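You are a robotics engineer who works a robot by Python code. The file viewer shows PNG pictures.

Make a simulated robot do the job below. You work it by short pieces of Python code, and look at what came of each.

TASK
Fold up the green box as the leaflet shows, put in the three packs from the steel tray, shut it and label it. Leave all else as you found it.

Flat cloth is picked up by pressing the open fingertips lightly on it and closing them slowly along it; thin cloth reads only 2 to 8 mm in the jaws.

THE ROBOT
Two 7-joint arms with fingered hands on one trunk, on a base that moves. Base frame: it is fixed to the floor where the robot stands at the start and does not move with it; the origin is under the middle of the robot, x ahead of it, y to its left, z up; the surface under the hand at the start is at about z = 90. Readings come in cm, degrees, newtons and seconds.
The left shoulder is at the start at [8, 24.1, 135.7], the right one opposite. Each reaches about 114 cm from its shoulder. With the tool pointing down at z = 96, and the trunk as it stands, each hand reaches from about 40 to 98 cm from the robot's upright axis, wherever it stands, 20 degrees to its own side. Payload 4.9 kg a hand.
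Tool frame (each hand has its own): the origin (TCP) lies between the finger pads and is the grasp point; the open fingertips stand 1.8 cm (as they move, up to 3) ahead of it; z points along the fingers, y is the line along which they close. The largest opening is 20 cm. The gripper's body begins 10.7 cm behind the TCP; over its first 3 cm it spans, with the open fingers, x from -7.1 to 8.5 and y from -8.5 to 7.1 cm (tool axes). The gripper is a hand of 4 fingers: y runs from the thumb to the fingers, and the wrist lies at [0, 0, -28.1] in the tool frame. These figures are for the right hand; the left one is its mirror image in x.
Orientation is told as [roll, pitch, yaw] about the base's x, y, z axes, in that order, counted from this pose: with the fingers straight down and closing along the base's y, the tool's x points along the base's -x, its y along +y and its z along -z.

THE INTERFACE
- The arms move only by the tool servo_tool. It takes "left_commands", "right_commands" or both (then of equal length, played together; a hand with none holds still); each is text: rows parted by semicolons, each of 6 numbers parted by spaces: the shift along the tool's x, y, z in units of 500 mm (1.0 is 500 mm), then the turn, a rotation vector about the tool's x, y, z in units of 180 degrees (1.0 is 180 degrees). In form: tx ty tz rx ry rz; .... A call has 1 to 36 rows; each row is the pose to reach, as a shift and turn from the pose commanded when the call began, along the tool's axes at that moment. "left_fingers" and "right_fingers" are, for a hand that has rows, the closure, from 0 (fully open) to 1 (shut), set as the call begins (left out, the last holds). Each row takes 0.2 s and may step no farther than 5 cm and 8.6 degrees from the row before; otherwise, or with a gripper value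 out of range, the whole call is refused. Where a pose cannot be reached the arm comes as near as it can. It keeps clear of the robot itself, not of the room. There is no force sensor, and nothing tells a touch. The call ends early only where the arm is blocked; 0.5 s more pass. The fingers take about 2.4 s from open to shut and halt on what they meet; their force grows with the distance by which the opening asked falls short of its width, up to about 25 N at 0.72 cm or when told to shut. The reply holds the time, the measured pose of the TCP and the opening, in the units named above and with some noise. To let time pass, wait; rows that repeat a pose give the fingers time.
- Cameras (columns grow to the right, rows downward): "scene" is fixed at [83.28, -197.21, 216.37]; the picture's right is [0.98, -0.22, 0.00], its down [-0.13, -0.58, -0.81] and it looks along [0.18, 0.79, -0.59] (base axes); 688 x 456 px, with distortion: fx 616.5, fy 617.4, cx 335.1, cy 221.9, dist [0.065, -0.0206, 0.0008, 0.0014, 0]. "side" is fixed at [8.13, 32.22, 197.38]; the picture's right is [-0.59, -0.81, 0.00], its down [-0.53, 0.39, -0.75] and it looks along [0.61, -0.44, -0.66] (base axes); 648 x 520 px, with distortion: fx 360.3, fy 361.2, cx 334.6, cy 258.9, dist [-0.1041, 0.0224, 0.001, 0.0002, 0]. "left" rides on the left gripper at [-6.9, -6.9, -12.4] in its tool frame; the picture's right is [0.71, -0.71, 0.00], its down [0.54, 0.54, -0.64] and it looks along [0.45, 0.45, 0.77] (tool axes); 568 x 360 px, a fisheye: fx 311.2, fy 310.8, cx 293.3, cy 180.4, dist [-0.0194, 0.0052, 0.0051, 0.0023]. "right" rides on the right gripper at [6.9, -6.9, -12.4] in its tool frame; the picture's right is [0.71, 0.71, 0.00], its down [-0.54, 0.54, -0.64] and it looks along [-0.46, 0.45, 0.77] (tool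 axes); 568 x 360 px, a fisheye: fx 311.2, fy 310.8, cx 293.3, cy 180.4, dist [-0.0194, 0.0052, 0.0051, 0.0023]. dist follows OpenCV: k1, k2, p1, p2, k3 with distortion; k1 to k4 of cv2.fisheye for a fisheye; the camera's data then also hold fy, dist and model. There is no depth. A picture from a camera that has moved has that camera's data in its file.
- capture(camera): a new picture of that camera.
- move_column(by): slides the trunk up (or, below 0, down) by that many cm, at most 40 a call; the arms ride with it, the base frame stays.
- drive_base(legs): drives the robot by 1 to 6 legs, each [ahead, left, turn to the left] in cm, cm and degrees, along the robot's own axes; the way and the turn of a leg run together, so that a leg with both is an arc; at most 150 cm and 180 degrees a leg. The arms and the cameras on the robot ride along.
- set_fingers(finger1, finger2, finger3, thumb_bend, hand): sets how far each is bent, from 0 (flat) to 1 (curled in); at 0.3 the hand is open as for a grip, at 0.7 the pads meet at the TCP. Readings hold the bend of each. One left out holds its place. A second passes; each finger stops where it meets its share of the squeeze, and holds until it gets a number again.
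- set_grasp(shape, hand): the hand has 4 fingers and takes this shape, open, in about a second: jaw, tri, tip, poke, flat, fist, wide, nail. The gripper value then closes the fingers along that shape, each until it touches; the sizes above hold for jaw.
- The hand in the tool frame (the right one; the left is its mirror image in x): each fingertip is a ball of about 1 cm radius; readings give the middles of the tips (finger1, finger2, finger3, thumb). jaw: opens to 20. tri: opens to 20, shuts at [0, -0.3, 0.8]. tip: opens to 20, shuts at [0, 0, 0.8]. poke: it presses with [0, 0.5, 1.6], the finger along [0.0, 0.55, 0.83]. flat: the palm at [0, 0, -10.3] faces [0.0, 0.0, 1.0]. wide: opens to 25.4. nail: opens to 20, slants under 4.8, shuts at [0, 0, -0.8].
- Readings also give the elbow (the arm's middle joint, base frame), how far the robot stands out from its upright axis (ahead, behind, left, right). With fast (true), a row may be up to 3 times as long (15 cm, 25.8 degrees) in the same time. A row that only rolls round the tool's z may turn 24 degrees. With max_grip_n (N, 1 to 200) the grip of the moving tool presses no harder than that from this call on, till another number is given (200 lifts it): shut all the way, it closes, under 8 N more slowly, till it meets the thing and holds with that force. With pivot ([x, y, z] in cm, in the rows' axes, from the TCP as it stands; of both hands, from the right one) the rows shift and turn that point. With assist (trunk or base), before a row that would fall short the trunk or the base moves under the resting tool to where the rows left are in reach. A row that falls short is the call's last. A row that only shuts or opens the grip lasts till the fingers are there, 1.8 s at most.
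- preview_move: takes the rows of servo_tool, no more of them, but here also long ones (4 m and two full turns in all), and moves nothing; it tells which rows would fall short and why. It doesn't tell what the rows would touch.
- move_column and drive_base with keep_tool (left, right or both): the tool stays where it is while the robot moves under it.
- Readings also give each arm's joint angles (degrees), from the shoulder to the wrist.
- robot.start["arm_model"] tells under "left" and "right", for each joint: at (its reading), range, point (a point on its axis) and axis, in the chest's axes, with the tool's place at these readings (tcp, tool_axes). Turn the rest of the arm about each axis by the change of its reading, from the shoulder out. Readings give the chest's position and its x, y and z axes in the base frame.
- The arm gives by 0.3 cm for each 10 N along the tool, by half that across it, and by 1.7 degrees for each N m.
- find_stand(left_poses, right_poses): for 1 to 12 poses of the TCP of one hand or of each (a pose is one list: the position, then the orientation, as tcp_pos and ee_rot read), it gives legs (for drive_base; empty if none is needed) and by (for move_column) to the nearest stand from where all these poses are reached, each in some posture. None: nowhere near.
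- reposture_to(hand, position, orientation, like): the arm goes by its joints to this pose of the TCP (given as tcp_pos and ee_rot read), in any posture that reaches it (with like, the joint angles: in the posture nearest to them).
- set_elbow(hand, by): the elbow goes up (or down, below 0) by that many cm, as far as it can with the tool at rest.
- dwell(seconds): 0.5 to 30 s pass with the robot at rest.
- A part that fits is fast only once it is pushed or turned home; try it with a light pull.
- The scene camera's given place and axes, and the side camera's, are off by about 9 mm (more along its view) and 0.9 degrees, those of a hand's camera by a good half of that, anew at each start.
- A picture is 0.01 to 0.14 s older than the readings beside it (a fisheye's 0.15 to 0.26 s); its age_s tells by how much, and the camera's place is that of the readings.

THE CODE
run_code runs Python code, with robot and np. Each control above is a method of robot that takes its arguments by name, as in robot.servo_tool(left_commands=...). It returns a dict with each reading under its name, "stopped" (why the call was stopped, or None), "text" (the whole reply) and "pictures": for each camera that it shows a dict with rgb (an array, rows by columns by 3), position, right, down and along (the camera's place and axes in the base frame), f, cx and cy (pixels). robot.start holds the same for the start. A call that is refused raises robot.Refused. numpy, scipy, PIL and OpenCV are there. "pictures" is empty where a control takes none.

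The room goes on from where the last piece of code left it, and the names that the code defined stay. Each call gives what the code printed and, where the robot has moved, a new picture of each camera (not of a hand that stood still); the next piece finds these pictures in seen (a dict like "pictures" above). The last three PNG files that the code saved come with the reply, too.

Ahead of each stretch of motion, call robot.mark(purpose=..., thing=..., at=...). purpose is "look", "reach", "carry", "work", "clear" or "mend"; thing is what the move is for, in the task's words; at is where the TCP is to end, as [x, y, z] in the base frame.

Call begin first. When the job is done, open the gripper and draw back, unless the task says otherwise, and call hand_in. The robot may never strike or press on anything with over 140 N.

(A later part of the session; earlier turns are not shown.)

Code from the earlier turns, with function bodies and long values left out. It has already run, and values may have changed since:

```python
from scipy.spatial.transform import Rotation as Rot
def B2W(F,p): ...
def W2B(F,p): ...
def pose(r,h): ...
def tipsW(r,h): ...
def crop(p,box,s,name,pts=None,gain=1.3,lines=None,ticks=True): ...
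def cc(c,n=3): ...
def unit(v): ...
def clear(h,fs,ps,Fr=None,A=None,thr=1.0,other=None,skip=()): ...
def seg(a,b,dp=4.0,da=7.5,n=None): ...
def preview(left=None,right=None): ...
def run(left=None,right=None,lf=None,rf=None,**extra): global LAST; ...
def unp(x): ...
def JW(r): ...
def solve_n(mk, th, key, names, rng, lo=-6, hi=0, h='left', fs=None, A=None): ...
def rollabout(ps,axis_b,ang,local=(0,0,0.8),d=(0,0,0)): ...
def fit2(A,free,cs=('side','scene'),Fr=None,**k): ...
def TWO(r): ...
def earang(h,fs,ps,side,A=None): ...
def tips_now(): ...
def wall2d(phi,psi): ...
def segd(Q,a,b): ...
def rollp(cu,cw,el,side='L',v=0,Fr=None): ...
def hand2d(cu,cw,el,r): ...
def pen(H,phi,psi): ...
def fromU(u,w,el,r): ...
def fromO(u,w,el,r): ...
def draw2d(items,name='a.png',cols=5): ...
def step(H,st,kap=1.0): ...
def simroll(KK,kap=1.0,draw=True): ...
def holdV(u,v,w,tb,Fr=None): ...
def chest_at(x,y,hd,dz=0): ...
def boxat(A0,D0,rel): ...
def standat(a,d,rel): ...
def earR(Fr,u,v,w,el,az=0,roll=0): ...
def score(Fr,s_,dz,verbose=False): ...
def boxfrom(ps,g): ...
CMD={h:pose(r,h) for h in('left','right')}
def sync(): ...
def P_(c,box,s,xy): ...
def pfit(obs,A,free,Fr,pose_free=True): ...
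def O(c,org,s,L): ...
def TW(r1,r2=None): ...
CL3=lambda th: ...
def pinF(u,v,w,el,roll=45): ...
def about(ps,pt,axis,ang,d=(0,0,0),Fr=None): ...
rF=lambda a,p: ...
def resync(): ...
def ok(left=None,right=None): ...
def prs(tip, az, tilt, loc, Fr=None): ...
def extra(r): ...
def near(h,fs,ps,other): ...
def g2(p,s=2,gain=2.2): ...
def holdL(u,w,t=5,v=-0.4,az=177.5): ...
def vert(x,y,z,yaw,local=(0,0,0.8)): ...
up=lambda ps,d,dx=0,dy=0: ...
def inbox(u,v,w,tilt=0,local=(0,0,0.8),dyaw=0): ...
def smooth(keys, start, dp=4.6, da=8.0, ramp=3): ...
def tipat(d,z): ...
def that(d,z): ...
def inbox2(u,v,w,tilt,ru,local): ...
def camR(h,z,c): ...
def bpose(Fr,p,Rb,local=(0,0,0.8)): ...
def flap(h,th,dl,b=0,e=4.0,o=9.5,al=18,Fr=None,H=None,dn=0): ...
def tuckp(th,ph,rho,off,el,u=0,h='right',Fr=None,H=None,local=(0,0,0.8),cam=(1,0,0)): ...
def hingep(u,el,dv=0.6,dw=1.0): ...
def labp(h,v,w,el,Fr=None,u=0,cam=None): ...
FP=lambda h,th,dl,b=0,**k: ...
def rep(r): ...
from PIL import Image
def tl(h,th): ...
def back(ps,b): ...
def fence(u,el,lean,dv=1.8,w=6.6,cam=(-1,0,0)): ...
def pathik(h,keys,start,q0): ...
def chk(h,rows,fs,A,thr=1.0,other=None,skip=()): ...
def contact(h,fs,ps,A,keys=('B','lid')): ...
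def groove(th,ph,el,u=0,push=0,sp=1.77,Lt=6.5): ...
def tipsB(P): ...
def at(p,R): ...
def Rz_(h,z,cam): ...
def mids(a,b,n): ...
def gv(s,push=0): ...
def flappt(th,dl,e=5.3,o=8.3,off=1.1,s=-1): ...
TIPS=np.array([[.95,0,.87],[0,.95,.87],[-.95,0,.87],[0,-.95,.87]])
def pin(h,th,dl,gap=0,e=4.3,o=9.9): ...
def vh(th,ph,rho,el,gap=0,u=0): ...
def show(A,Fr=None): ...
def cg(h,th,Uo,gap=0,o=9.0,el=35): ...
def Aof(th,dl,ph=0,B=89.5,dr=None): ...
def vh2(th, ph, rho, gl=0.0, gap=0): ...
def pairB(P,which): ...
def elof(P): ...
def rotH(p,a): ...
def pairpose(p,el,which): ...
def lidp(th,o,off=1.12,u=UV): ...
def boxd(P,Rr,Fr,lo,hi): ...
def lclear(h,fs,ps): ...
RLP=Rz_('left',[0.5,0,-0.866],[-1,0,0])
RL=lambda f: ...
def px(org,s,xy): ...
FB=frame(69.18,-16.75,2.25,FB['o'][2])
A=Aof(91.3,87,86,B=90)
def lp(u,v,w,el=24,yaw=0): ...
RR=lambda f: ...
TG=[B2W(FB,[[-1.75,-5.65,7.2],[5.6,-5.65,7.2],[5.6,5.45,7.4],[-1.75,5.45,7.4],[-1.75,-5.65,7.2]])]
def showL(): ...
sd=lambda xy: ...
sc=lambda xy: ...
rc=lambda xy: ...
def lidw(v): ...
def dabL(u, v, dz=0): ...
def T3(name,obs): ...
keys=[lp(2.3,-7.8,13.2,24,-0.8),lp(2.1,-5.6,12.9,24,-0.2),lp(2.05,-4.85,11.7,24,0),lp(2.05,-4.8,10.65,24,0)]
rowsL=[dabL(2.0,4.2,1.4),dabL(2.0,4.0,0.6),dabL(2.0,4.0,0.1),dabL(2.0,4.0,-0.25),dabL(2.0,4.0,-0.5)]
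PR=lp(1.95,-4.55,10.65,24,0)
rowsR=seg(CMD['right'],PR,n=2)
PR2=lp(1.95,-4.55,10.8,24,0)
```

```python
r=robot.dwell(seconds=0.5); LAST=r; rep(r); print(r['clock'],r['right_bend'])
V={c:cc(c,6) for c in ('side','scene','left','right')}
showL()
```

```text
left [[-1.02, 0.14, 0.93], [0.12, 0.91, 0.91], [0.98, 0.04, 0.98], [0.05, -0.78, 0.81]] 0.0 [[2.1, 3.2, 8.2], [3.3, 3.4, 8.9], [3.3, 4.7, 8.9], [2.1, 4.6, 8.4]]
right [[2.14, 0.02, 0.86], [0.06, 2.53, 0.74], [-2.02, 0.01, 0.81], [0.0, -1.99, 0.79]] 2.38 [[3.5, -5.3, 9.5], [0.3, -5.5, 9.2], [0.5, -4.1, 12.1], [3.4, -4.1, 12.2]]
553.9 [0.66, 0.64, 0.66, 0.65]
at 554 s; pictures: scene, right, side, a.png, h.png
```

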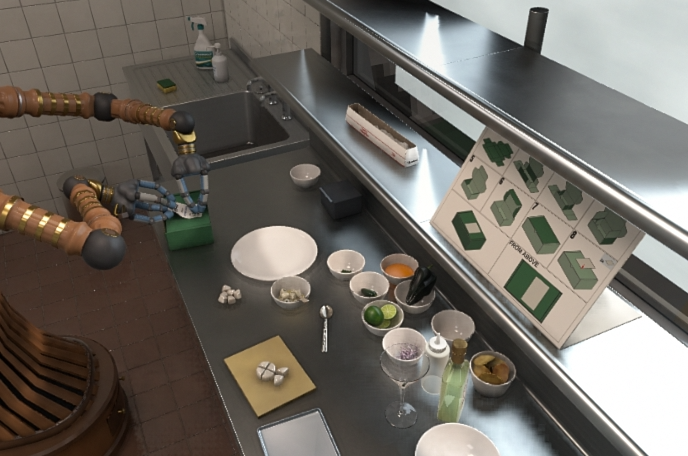

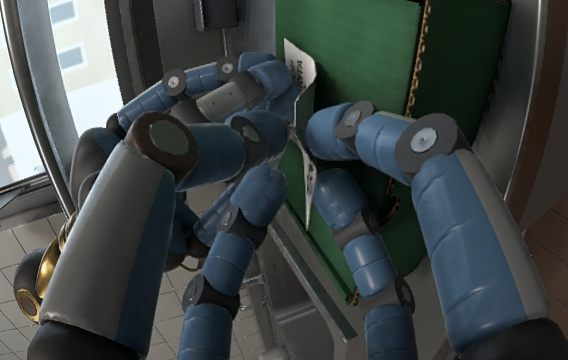

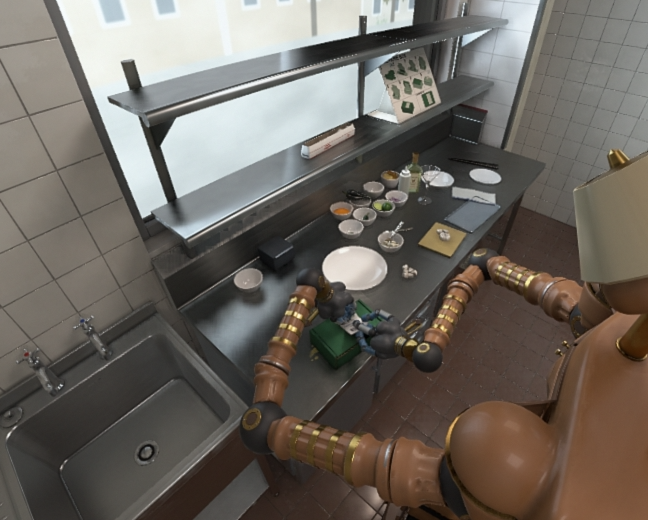

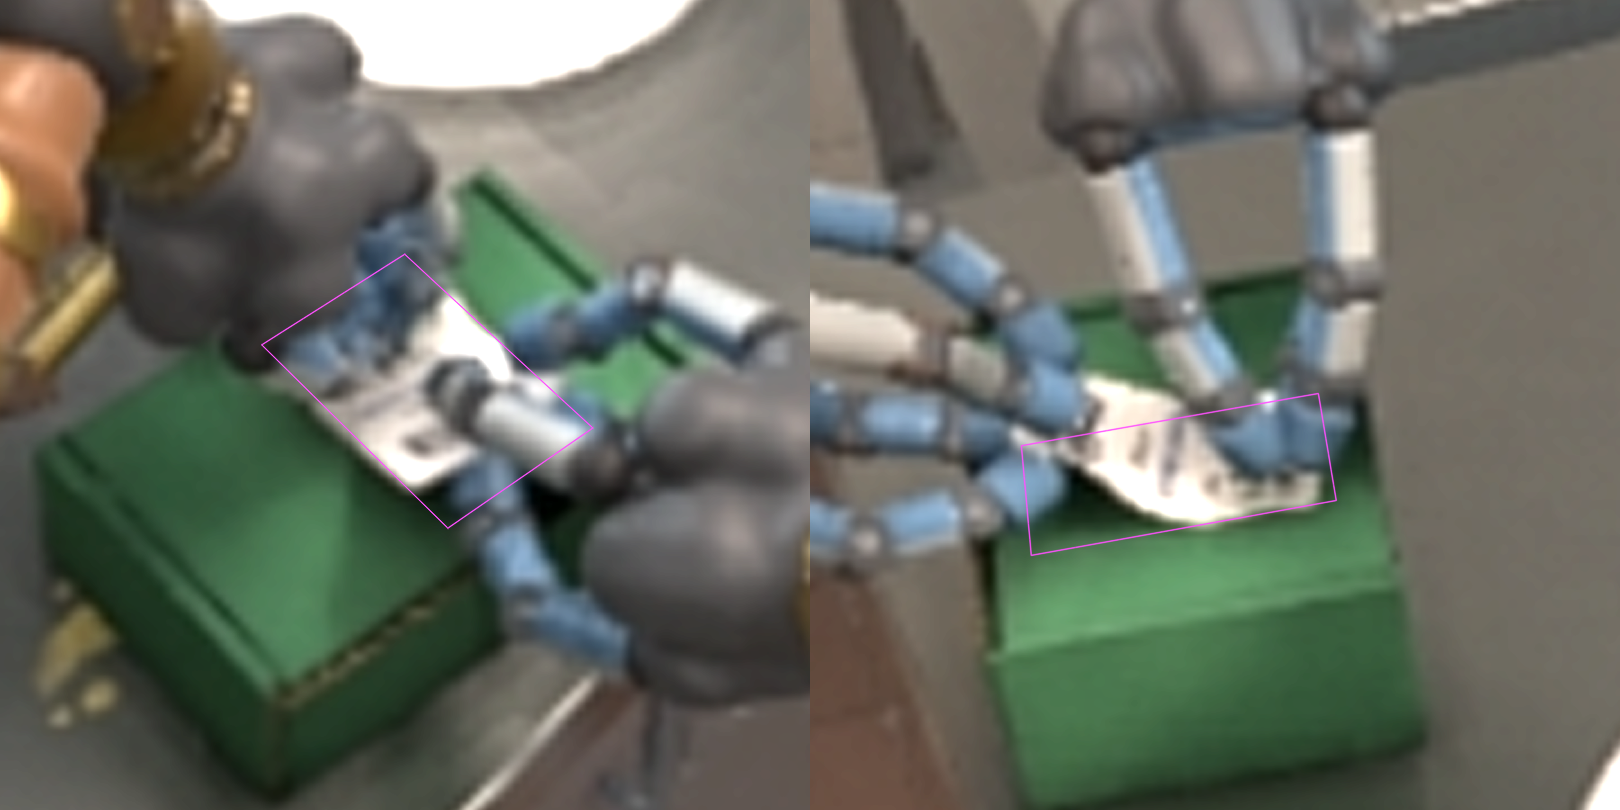

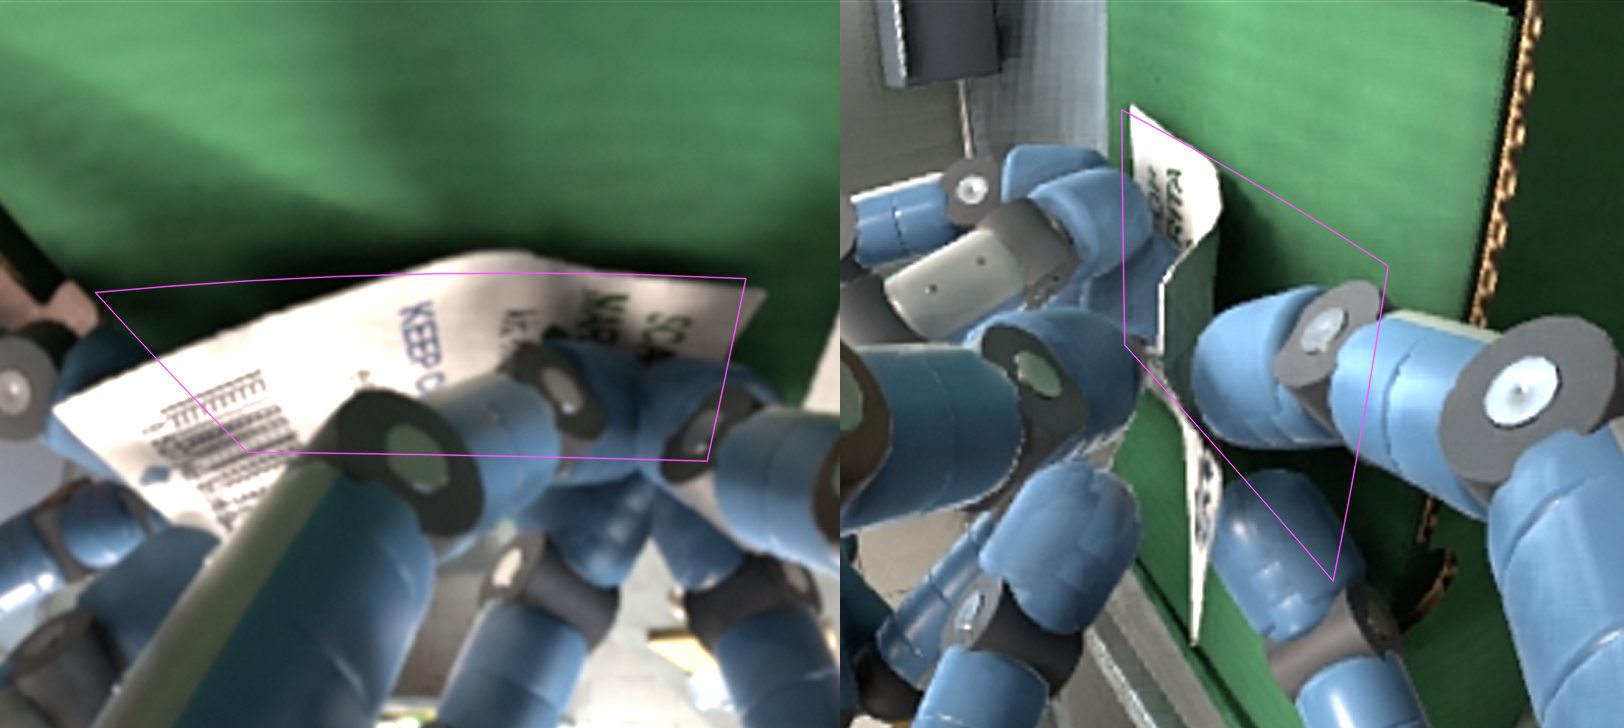

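```python
V={c:cc(c,10) for c in ('side','scene','left','right')}
Image.fromarray(crop(V['right'],(230,20,390,250),6,None,None,2.0,None)).save('r.png')
Image.fromarray(crop(V['left'],(40,60,360,260),5,None,None,1.5,None)).save('l.png')
Image.fromarray(np.hstack([crop(V['side'],(325,295,385,355),14,None,None,1.2,None),crop(V['scene'],(155,180,215,240),14,None,None,1.2,None)])).save('s.png')
print(LAST['text'])
```

```text
clock: 553.9
left_tcp_pos: [73.25, -18.76, 99.67]
left_ee_rot: [22.0, 20.9, 141.7]
left_gripper_width: 0.0
left_shape: jaw
left_bend: [0.7, 0.7, 0.69, 0.7]
left_fingertips: [[-1.02, 0.14, 0.93], [0.12, 0.91, 0.91], [0.98, 0.04, 0.98], [0.05, -0.78, 0.81]]
left_joint angles: [33.4, 68.1, -81.5, 93.5, 84.9, -74.2, -80.2]
left_elbow: [44.31, 25.7, 119.11]
right_tcp_pos: [63.84, -18.94, 101.48]
right_ee_rot: [-57.8, -39.5, 70.2]
right_gripper_width: 2.38
right_shape: jaw
right_bend: [0.66, 0.64, 0.66, 0.65]
right_fingertips: [[2.14, 0.02, 0.86], [0.06, 2.53, 0.74], [-2.02, 0.01, 0.81], [0.0, -1.99, 0.79]]
right_joint angles: [30.5, 68.7, -115.5, 132.7, -6.6, -106.3, -35.1]
right_elbow: [49.5, -59.51, 117.42]
trunk travel left (down, up): [-37.0, 47.0]
robot x, y, heading: [2.02, -20.51, 3.6]
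stands out: [78.5, 30.0, 52.4, 49.3]
chest position: [2.48, -20.48, 135.24]
chest axes: [[0.9982, 0.0606, -0.0038], [-0.0606, 0.9982, -0.0003], [0.0037, 0.0005, 1.0]]
at 554 s; pictures: r.png, l.png, s.png
```

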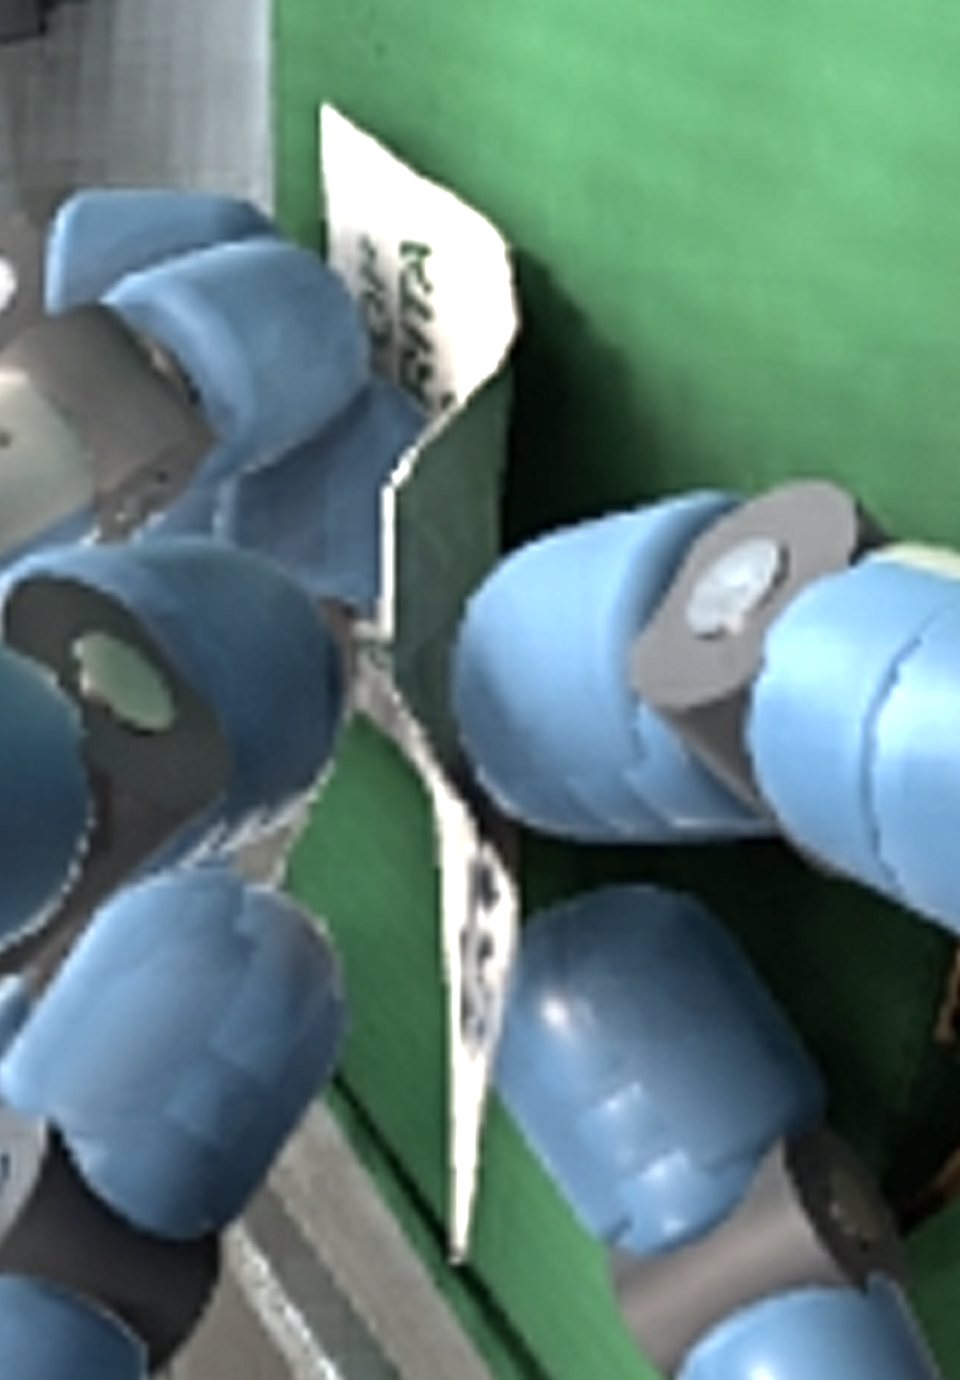

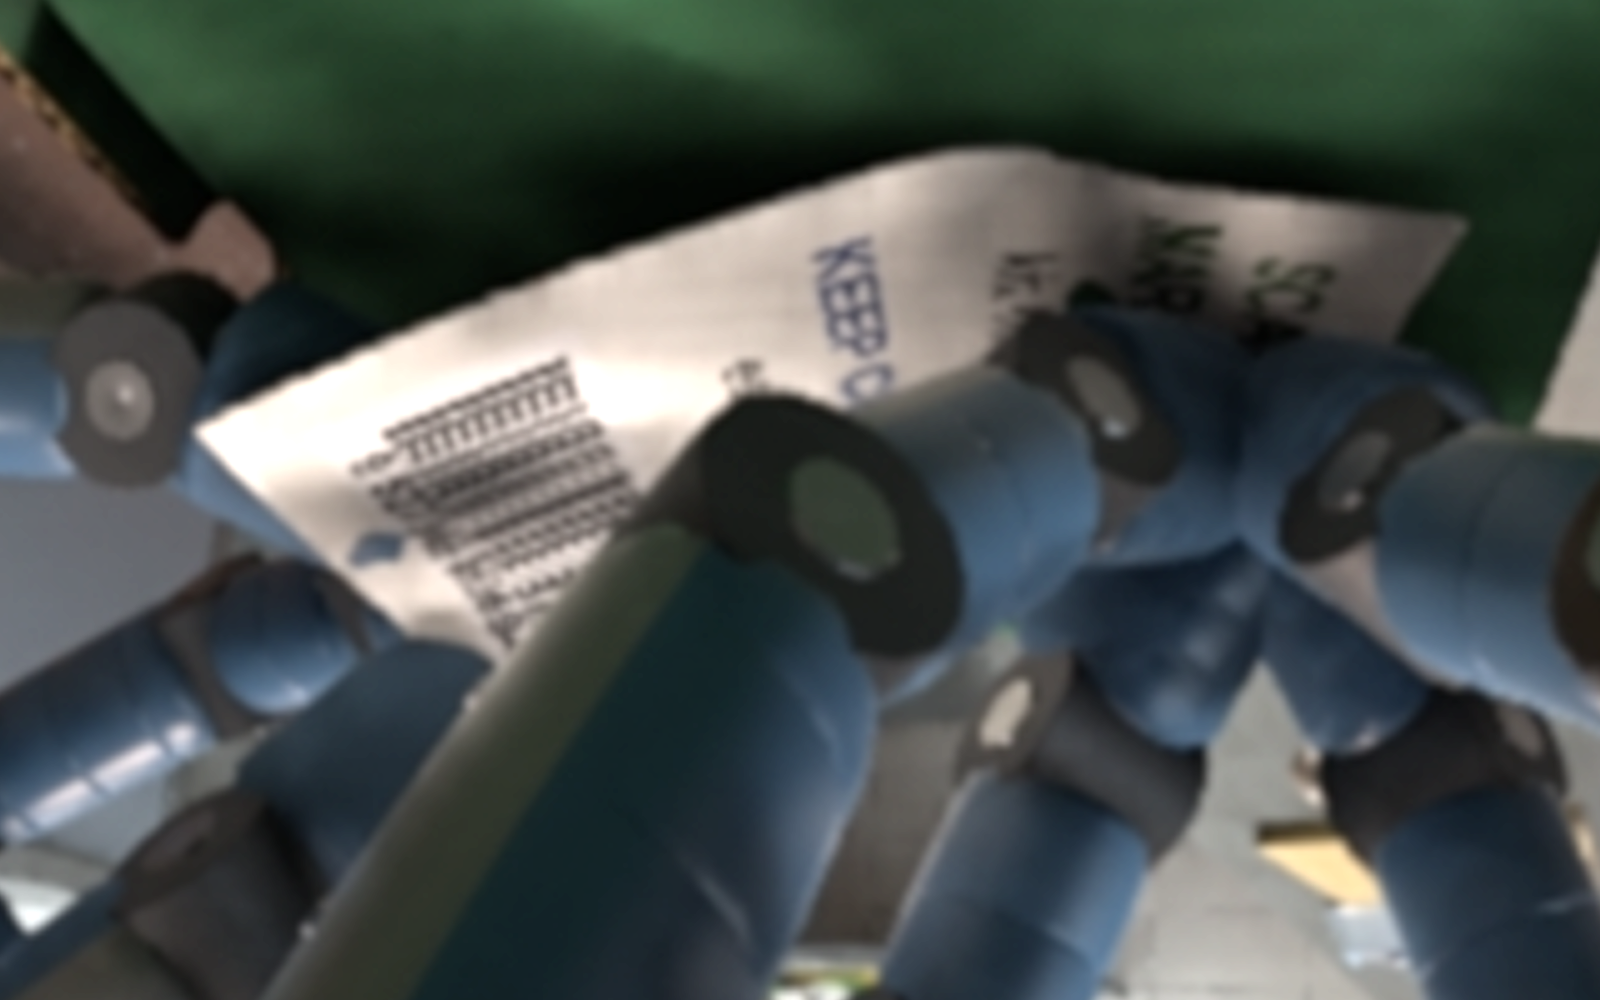

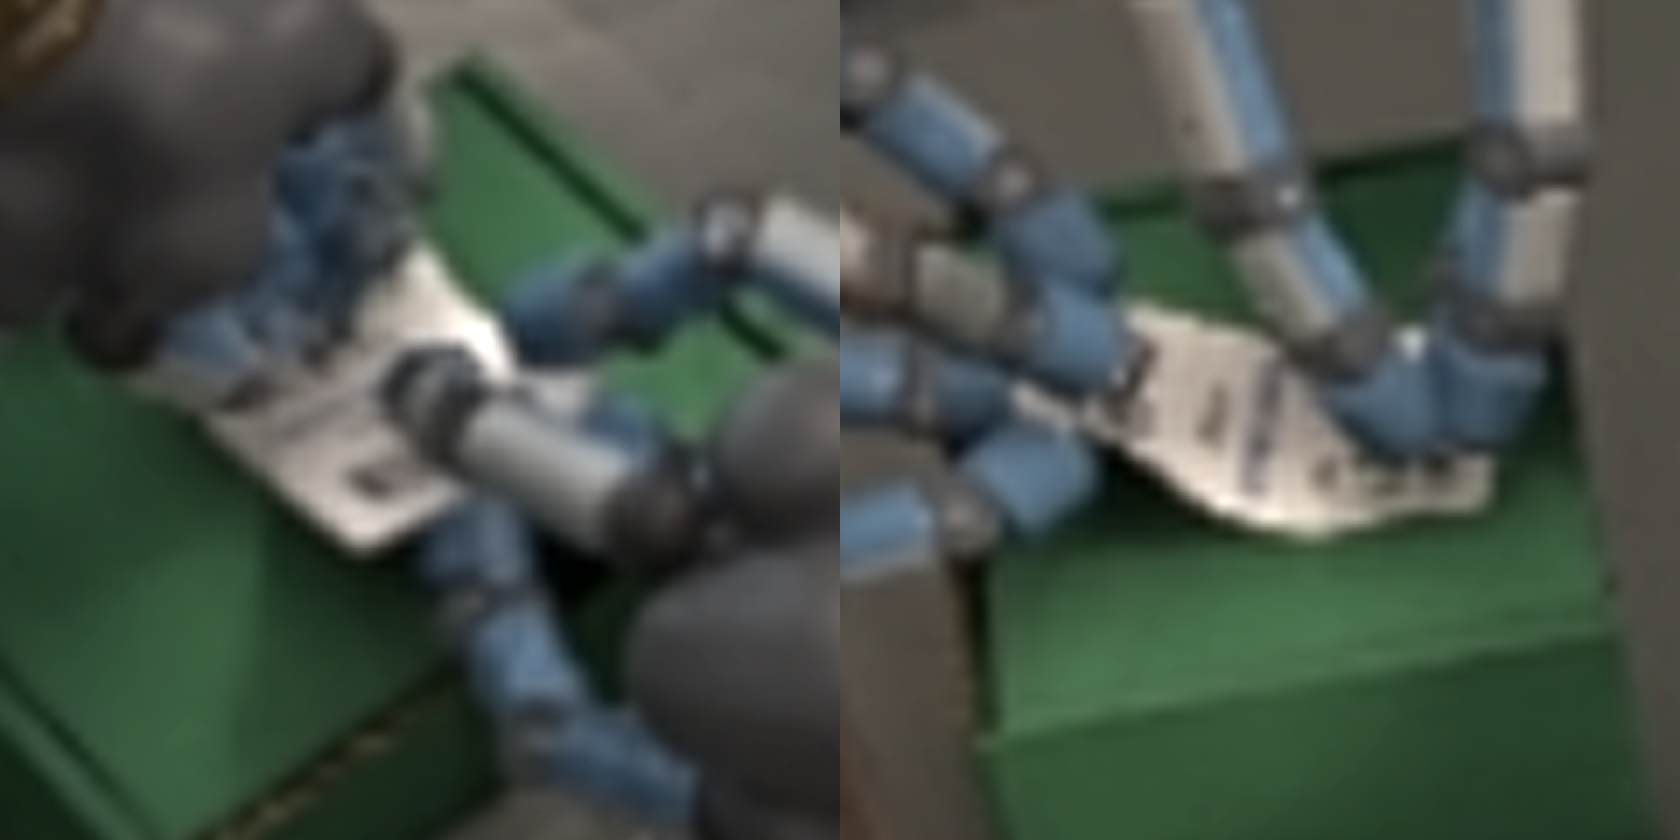

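```python
r=robot.dwell(seconds=0.8); LAST=r; rep(r); print(r['clock'],r['right_bend'])
for h in ('left','right'):
    m=pose(r,h); print(h, np.round(m[0]-CMD[h][0],2))
def showZ():
    global V
    V={c:cc(c,8) for c in ('side','scene','left','right')}
    a=crop(V['right'],(230,20,390,250),4.2,None,None,2.0,None); b=crop(V['left'],(60,50,336,280),4.2,None,None,1.5,None)
    Image.fromarray(np.hstack([a,b[:a.shape[0]]])).save('h.png')
    Image.fromarray(np.hstack([crop(V['side'],(325,295,385,355),14,None,None,1.2,TG),crop(V['scene'],(155,180,215,240),14,None,None,1.2,TG)])).save('s.png')
showZ()
```

```text
left [[-1.02, 0.14, 0.93], [0.12, 0.91, 0.91], [0.98, 0.04, 0.98], [0.05, -0.78, 0.81]] 0.0 [[2.1, 3.2, 8.2], [3.3, 3.4, 8.9], [3.3, 4.7, 8.9], [2.1, 4.6, 8.4]]
right [[2.14, 0.02, 0.86], [-0.17, 2.2, 0.87], [-2.08, -0.02, 0.86], [-0.04, -2.12, 0.81]] 2.3 [[3.4, -5.3, 9.5], [0.3, -5.3, 9.5], [0.5, -4.1, 12.2], [3.4, -4.1, 12.3]]
554.7 [0.66, 0.65, 0.66, 0.65]
left [-0.   -0.02  0.43]
right [-0.17  0.02  0.07]
at 555 s; pictures: scene, side, h.png, s.png
```

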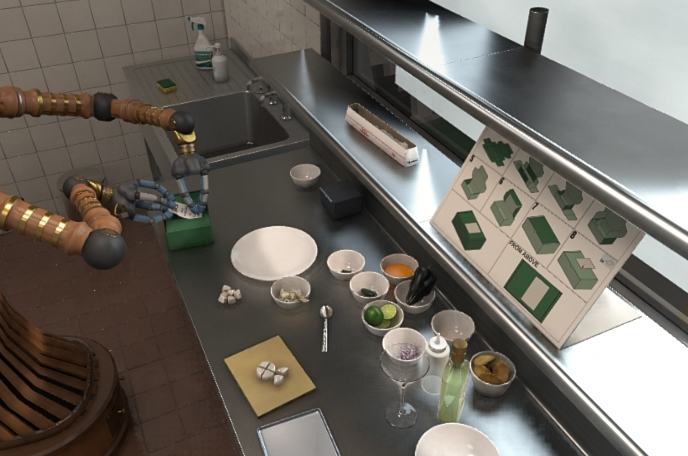

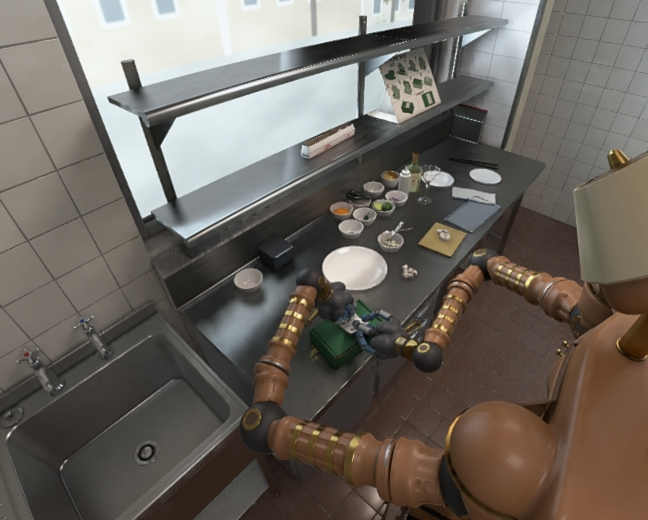

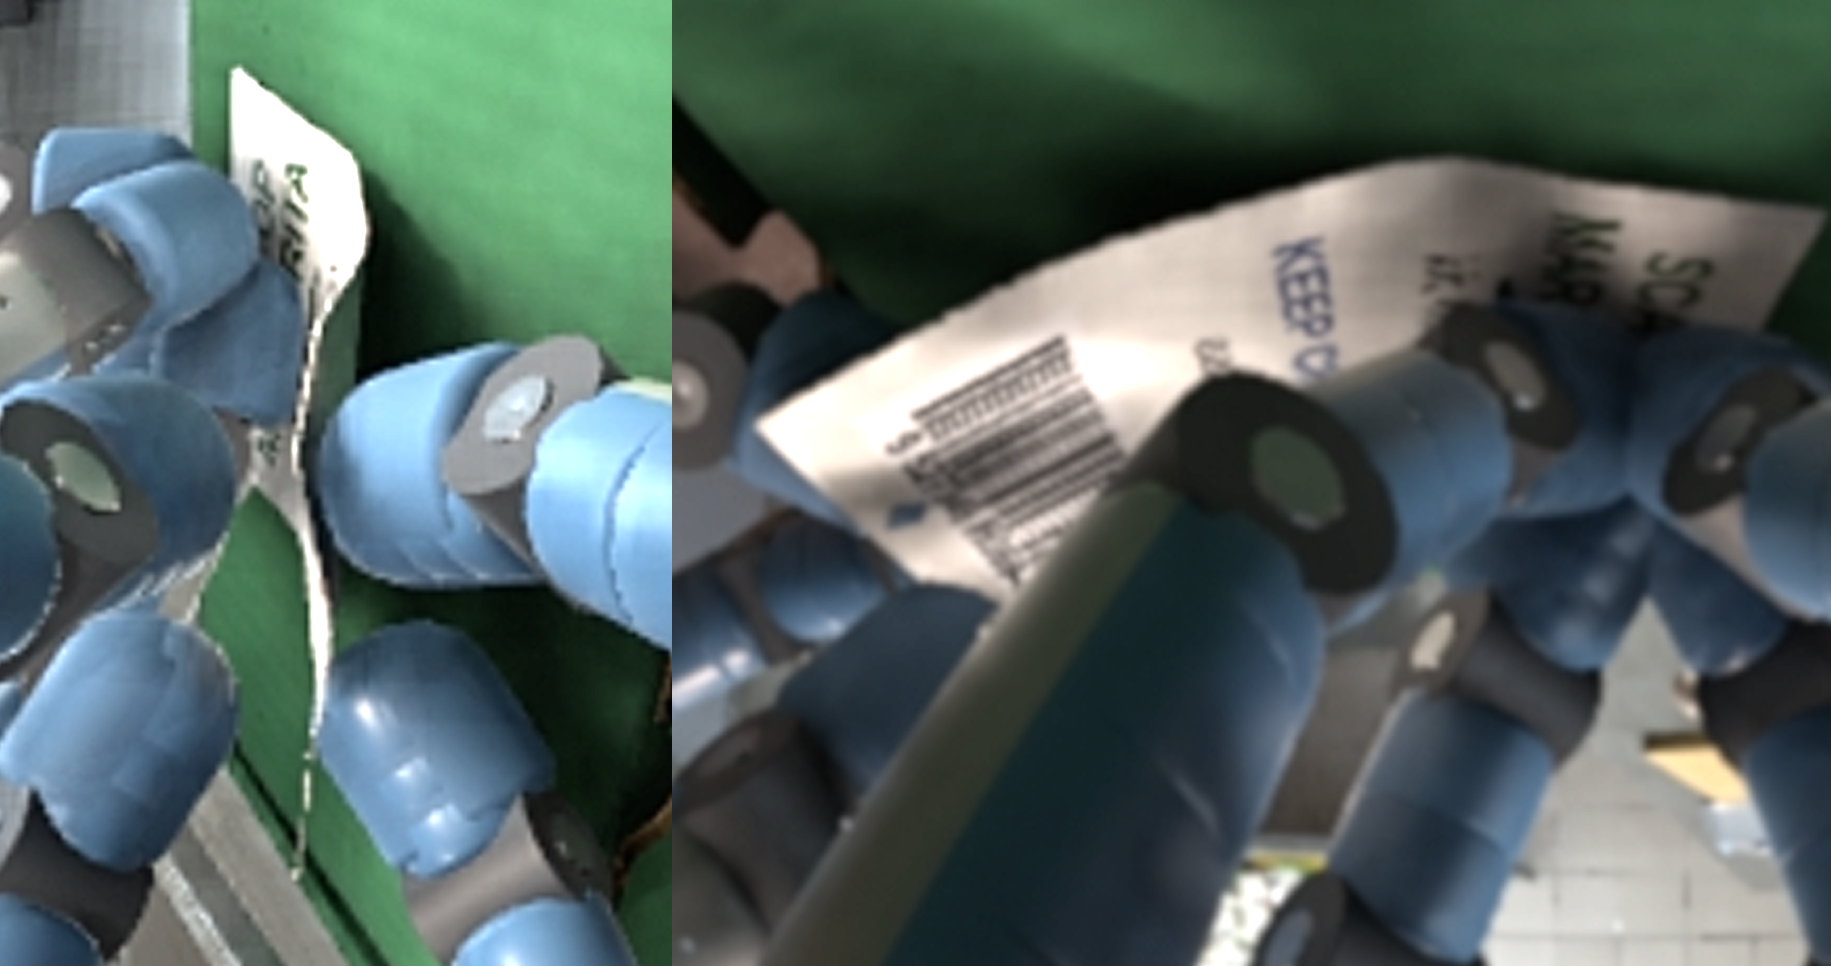

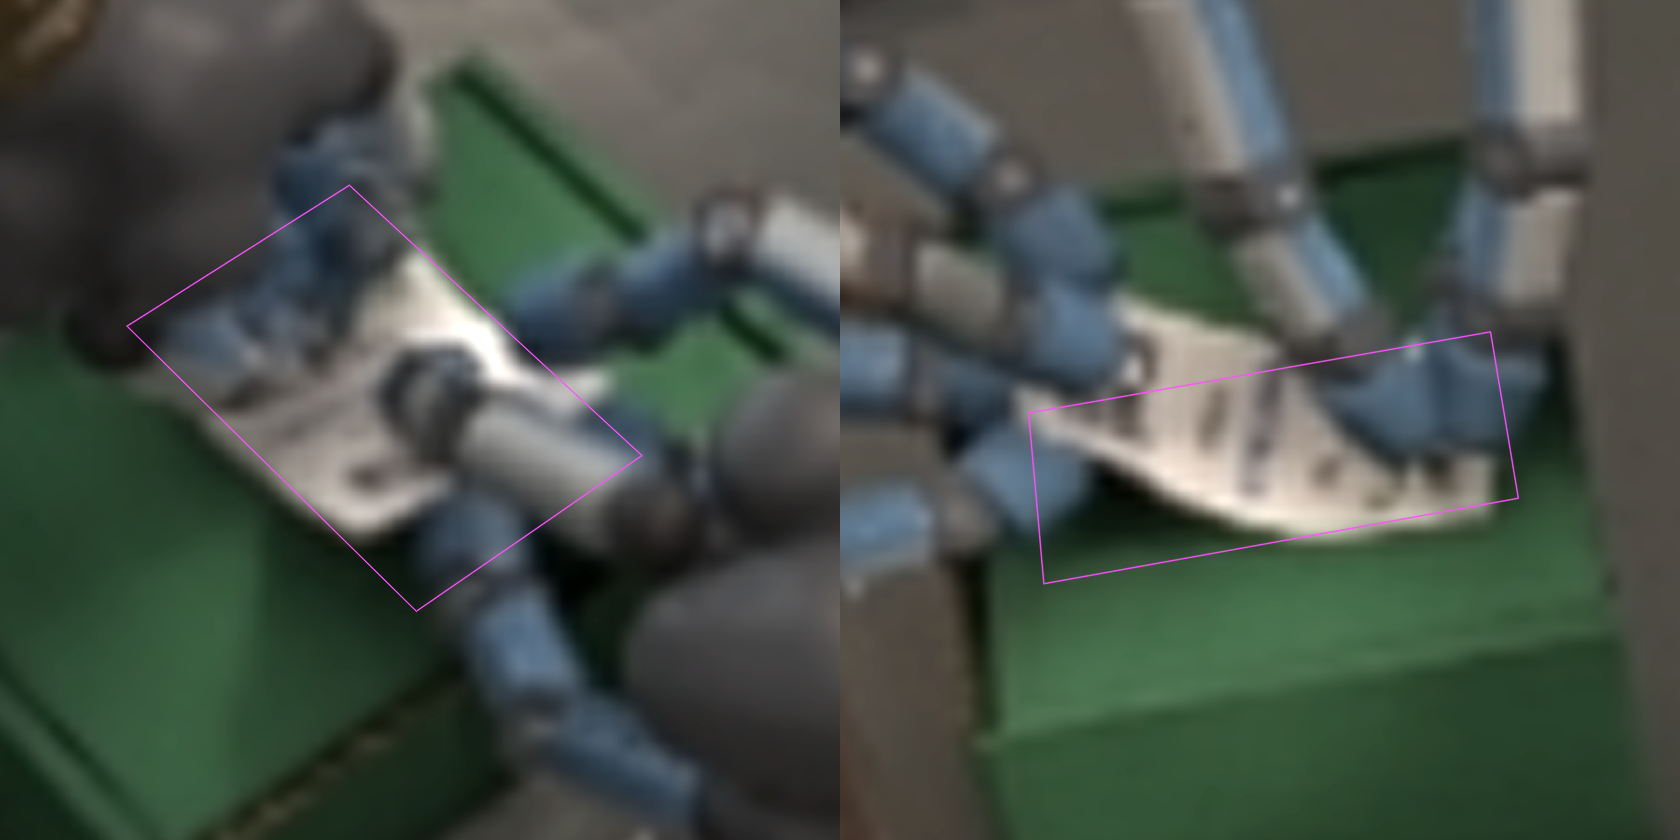

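```python
def f2pose(p,r,el=24,yaw=0):
    # right hand with finger 2's tip at p (box frame), jaw radius r
    Rm=lp(2,-4.5,10.65,el,yaw)[1]
    return (B2W(FB,np.array(p,float))-Rm@np.array([0,r,0.8]),Rm)
f2now=W2B(FB,CMD['right'][0]+CMD['right'][1]@np.array([0,2.1,0.8])); print('f2 commanded',f2now,'read',W2B(FB,tipsW(LAST,'right'))[1])
for rr in (2.1,3.0,3.5,4.0):
    P=f2pose(f2now+[0.2,-0.15,0.1],rr); print(rr,np.round(W2B(FB,P[0]),1),clear('right',[JW(rr)]*4,P,FB,A,thr=1.5,other=('left',[JW(1.0)]*4,CMD['left'])),ok(right=[P]))
# upright left hand
z=RLP[:,2]; ax=np.cross(z,[0,0,-1]); RLV=Rot.from_rotvec(unit(ax)*np.arcsin(np.linalg.norm(ax))).as_matrix()@RLP
T=(np.array([[-1,0,0],[0,1,0],[1,0,0],[0,-1,0]])@RLV.T)@FB['R']; print(np.round(T,2))
a0=np.degrees(np.arctan2(T[2,1],T[2,0]))-45; RLV=Rot.from_rotvec([0,0,-np.radians(a0)]).as_matrix()@RLV
print(a0,np.round((np.array([[-1,0,0],[0,1,0],[1,0,0],[0,-1,0]])@RLV.T)@FB['R'],2))
def padL(u,v,dz=0):
    # upright left hand, its four tips round (u,v), dz above touching the bare lid
    P=(B2W(FB,np.array([u,v,lidw(v)+1.0+dz]))-RLV@np.array([0,0,0.85]),RLV)
    return about(P,[u,v,lidw(v)+1.0+dz],[1,0,0],1.3)
for v in (3.6,0,-3.6):
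    rows=seg(CMD['left'],padL(1.9,v,1.5))+[padL(1.9,v,-0.5)]
    print(v,preview(left=rows)[:300])
print(clear('left',[JW(2.0)]*4,padL(1.9,3.6,0),FB,None,other=('right',[JW(3.0)]*4,f2pose(f2now,3.0))))
```

```text
f2 commanded [ 0.47 -5.15  9.44] read [ 0.27 -5.26  9.51]
2.1 [ 2.1 -5.4 11.2] {'F': (0.87, 'f0m'), 'lid': (1.3, 'f0d'), 'tk': (1.3, 'f0d'), 'hand': (3.23, 'f3d')} True
3.0 [ 2.8 -5.2 11.8] {'F': (1.08, 'f1m'), 'lid': (1.42, 'f0d'), 'tk': (1.42, 'f0d'), 'hand': (2.72, 'f2d')} True
3.5 [ 3.1 -5.  12.1] {'F': (1.17, 'f0m'), 'lid': (1.42, 'f0d'), 'tk': (1.48, 'f0d'), 'hand': (2.29, 'f2d')} True
4.0 [ 3.5 -4.9 12.5] {'F': (1.26, 'f0d'), 'lid': (1.42, 'f0d'), 'hand': (1.86, 'f2d')} True
[[-0.7  -0.71  0.  ]
 [ 0.71 -0.7  -0.  ]
 [ 0.7   0.71 -0.  ]
 [-0.71  0.7   0.  ]]
0.25 [[-0.71 -0.71  0.  ]
 [ 0.71 -0.71 -0.  ]
 [ 0.71  0.71 -0.  ]
 [-0.71  0.71  0.  ]]
3.6 every row is in reach
left fingertips at the last pose, as now bent (base frame): [[72.1, -18.0, 98.0], [72.3, -19.3, 98.0], [73.6, -19.3, 97.9], [73.4, -18.0, 98.1]]
0 every row is in reach
left fingertips at the last pose, as now bent (base frame): [[68.5, -18.1, 97.9], [68.8, -19.5, 97.9], [70.0, -19.4, 97.8], [69.8, -18.1, 98.0]]
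-3.6 every row is in reach
left fingertips at the last pose, as now bent (base frame): [[64.9, -18.3, 97.8], [65.2, -19.6, 97.8], [66.4, -19.6, 97.7], [66.2, -18.3, 97.9]]
{'hand': (0.93, 'f1p')}
at 555 s; pictures: scene, side
```

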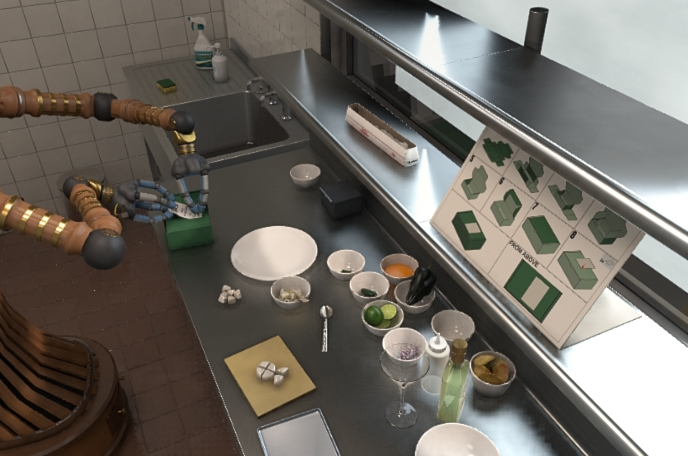

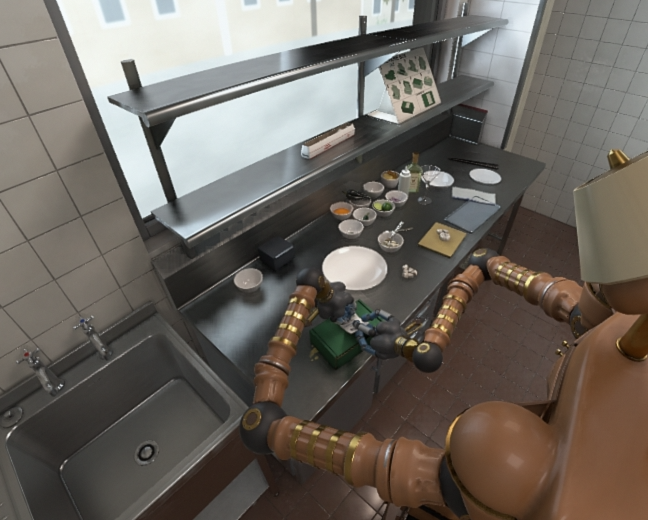

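```python
for rl in (1.0,1.5,2.0):
    for v in (3.4,3.8):
        for rr in (2.1,3.0):
            print(rl,v,rr,near('left',[JW(rl)]*4,padL(1.9,v,0),('right',[JW(rr)]*4,f2pose(f2now,rr))), near('left',[JW(rl)]*4,padL(1.9,v,1.2),('right',[JW(rr)]*4,f2pose(f2now,rr)))[0])
```

```text
1.0 3.4 2.1 (np.float64(2.41), 'f1p', array([ 5.3, -0.1, 13.8]), 'f3d', array([ 3.4, -3.9, 12.2])) 2.73
1.0 3.4 3.0 (np.float64(1.26), 'f1p', array([ 5.3, -0.1, 13.8]), 'f3d', array([ 4.7, -3.4, 13.3])) 1.61
1.0 3.8 2.1 (np.float64(2.76), 'f1p', array([ 5.3,  0.3, 13.8]), 'f3d', array([ 3.4, -3.9, 12.2])) 3.11
1.0 3.8 3.0 (np.float64(1.66), 'f1p', array([ 5.3,  0.3, 13.8]), 'f3d', array([ 4.7, -3.4, 13.3])) 1.97
1.5 3.4 2.1 (np.float64(2.23), 'f1p', array([ 5.7, -0.5, 13.7]), 'f3d', array([ 3.7, -4.2, 12.5])) 2.5
1.5 3.4 3.0 (np.float64(0.94), 'f1p', array([ 5.7, -0.5, 13.7]), 'f3d', array([ 4.7, -3.4, 13.3])) 1.3
1.5 3.8 2.1 (np.float64(2.56), 'f1p', array([ 5.7, -0.1, 13.7]), 'f3d', array([ 3.4, -3.9, 12.2])) 2.86
1.5 3.8 3.0 (np.float64(1.32), 'f1p', array([ 5.7, -0.1, 13.7]), 'f3d', array([ 4.7, -3.4, 13.3])) 1.65
2.0 3.4 2.1 (np.float64(2.11), 'f1m', array([ 5.7, -0.5, 12.8]), 'f3d', array([ 3.4, -3.9, 12.2])) 2.35
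2.0 3.4 3.0 (np.float64(0.75), 'f1p', array([ 6.1, -0.9, 13.7]), 'f3d', array([ 4.7, -3.4, 13.3])) 1.11
2.0 3.8 2.1 (np.float64(2.44), 'f1p', array([ 6.1, -0.5, 13.7]), 'f3d', array([ 3.7, -4.2, 12.5])) 2.7
2.0 3.8 3.0 (np.float64(1.11), 'f1p', array([ 6.1, -0.5, 13.7]), 'f3d', array([ 4.7, -3.4, 13.3])) 1.45
at 555 s; pictures: none, as the robot has not moved
```

```python
PR=f2pose([1.5,-5.15,9.45],2.1)
rowsR=seg(CMD['right'],PR,n=2)
L0=CMD['left']; L1=dabL(2.0,4.0,0.8); L2=padL(1.9,3.7,1.1)
rowsL=[L0,L0,dabL(2.0,4.0,0.1),L1]+seg(L1,L2,da=7.0)
print(min(near('left',[JW(1.6)]*4,p,('right',[JW(2.1)]*4,PR))[0] for p in rowsL), chk('right',rowsR,[JW(2.1)]*4,A,thr=0.9))
print([round(float(W2B(FB,p[0]+TIPS@p[1].T)[:,2].min()),2) for p in rowsL])
if ok(left=rowsL,right=rowsR+[PR]*(len(rowsL)-2)):
    robot.mark(purpose='mend',thing='label',at=[round(float(x),1) for x in L2[0]])
    r=run(left=rowsL[:4],right=rowsR)
    if not r['stopped']: r=run(left=rowsL[4:],lf=0.94)
    rep(r); print(r['clock'])
V={c:cc(c,8) for c in ('side','scene','left','right')}
showL()
```

```text
Traceback (most recent call last):
  File "code341", line 5, in <genexpr>
    print(min(near('left',[JW(1.6)]*4,p,('right',[JW(2.1)]*4,PR))[0] for p in rowsL), chk('right',rowsR,[JW(2.1)]*4,A,thr=0.9))
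              ~~~~^^^^^^^^^^^^^^^^^^^^^^^^^^^^^^^^^^^^^^^^^^^^^^^
  File "code176", line 4, in near
    P,Rr,Lb=handpts(h,fs); P2,R2,Lb2=handpts(other[0],other[1]); W1=ps[0]+P@ps[1].T; W2=other[2][0]+P2@other[2][1].T
            ~~~~~~~^^^^^^
  File "code10", line 18, in handpts
    c=chain2(*f); c3=c[:,:1]*d+c[:,1:]*np.array([0,0,1.])
  File "code10", line 7, in chain2
    d=dip-BASE; D=min(np.linalg.norm(d),L1+L2-1e-3); e=unit(d); n=np.array([e[1],-e[0]])
                                        ~~~~~^~~~~
TypeError: unsupported operand type(s) for -: 'tuple' and 'float'
at 555 s; pictures: none, as the robot has not moved
```

```python
L1,L2,L3=7.25,4.0,2.7
PR=f2pose([1.5,-5.15,9.45],2.1)
rowsR=seg(CMD['right'],PR,n=2)
Pa=CMD['left']; Pb=dabL(2.0,4.0,0.8); Pc=padL(1.9,3.7,1.1)
rowsL=[Pa,Pa,dabL(2.0,4.0,0.1),Pb]+seg(Pb,Pc,da=7.0)
gap=min(near('left',[JW(1.6)]*4,p,('right',[JW(2.1)]*4,PR))[0] for p in rowsL)
print(gap, chk('right',rowsR,[JW(2.1)]*4,A,thr=0.9))
print([round(float(W2B(FB,p[0]+TIPS@p[1].T)[:,2].min()),2) for p in rowsL])
if gap>1.5 and ok(left=rowsL,right=rowsR+[PR]*(len(rowsL)-2)):
    robot.mark(purpose='mend',thing='label',at=[round(float(x),1) for x in Pc[0]])
    r=run(left=rowsL[:4],right=rowsR)
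    if not r['stopped']: r=run(left=rowsL[4:],lf=0.94)
    rep(r); print(r['clock'])
V={c:cc(c,8) for c in ('side','scene','left','right')}
showL()
```

```text
2.42 [(0, {'F': (0.77, 'f0m')}), (1, {'F': (0.77, 'f0m')})]
[7.85, 7.85, 8.45, 9.15, 9.18, 9.22, 9.27, 9.33, 9.41]
left err [-0.03 -0.13 -0.05] 0.3 pos [ 73.23 -18.87 100.49] j [33.3, 68.6, -80.9, 94.0, 85.3, -74.8, -79.6]
right err [0.06 0.08 0.26] 0.8 pos [ 64.08 -19.86 101.69] j [31.8, 69.7, -116.3, 133.8, -6.3, -105.9, -34.4]
left err [-0.05 -0.15 -0.19] 0.3 pos [ 72.88 -18.65 100.4 ] j [19.2, 82.2, -89.3, 88.5, 80.6, -90.1, -66.9]
left [[-1.5, 0.01, 0.82], [0.04, 1.57, 0.8], [1.62, -0.03, 0.79], [0.03, -1.64, 0.76]] 1.17 [[1.0, 2.6, 9.3], [3.2, 2.6, 9.3], [3.2, 4.8, 9.3], [0.9, 4.8, 9.4]]
right [[2.14, 0.02, 0.86], [0.02, 2.08, 0.79], [-2.08, -0.02, 0.86], [-0.04, -2.12, 0.81]] 2.29 [[4.4, -5.0, 9.6], [1.5, -5.1, 9.7], [1.4, -3.8, 12.3], [4.4, -3.8, 12.4]]
557.6
at 558 s; pictures: scene, right, left, side, a.png, h.png
```

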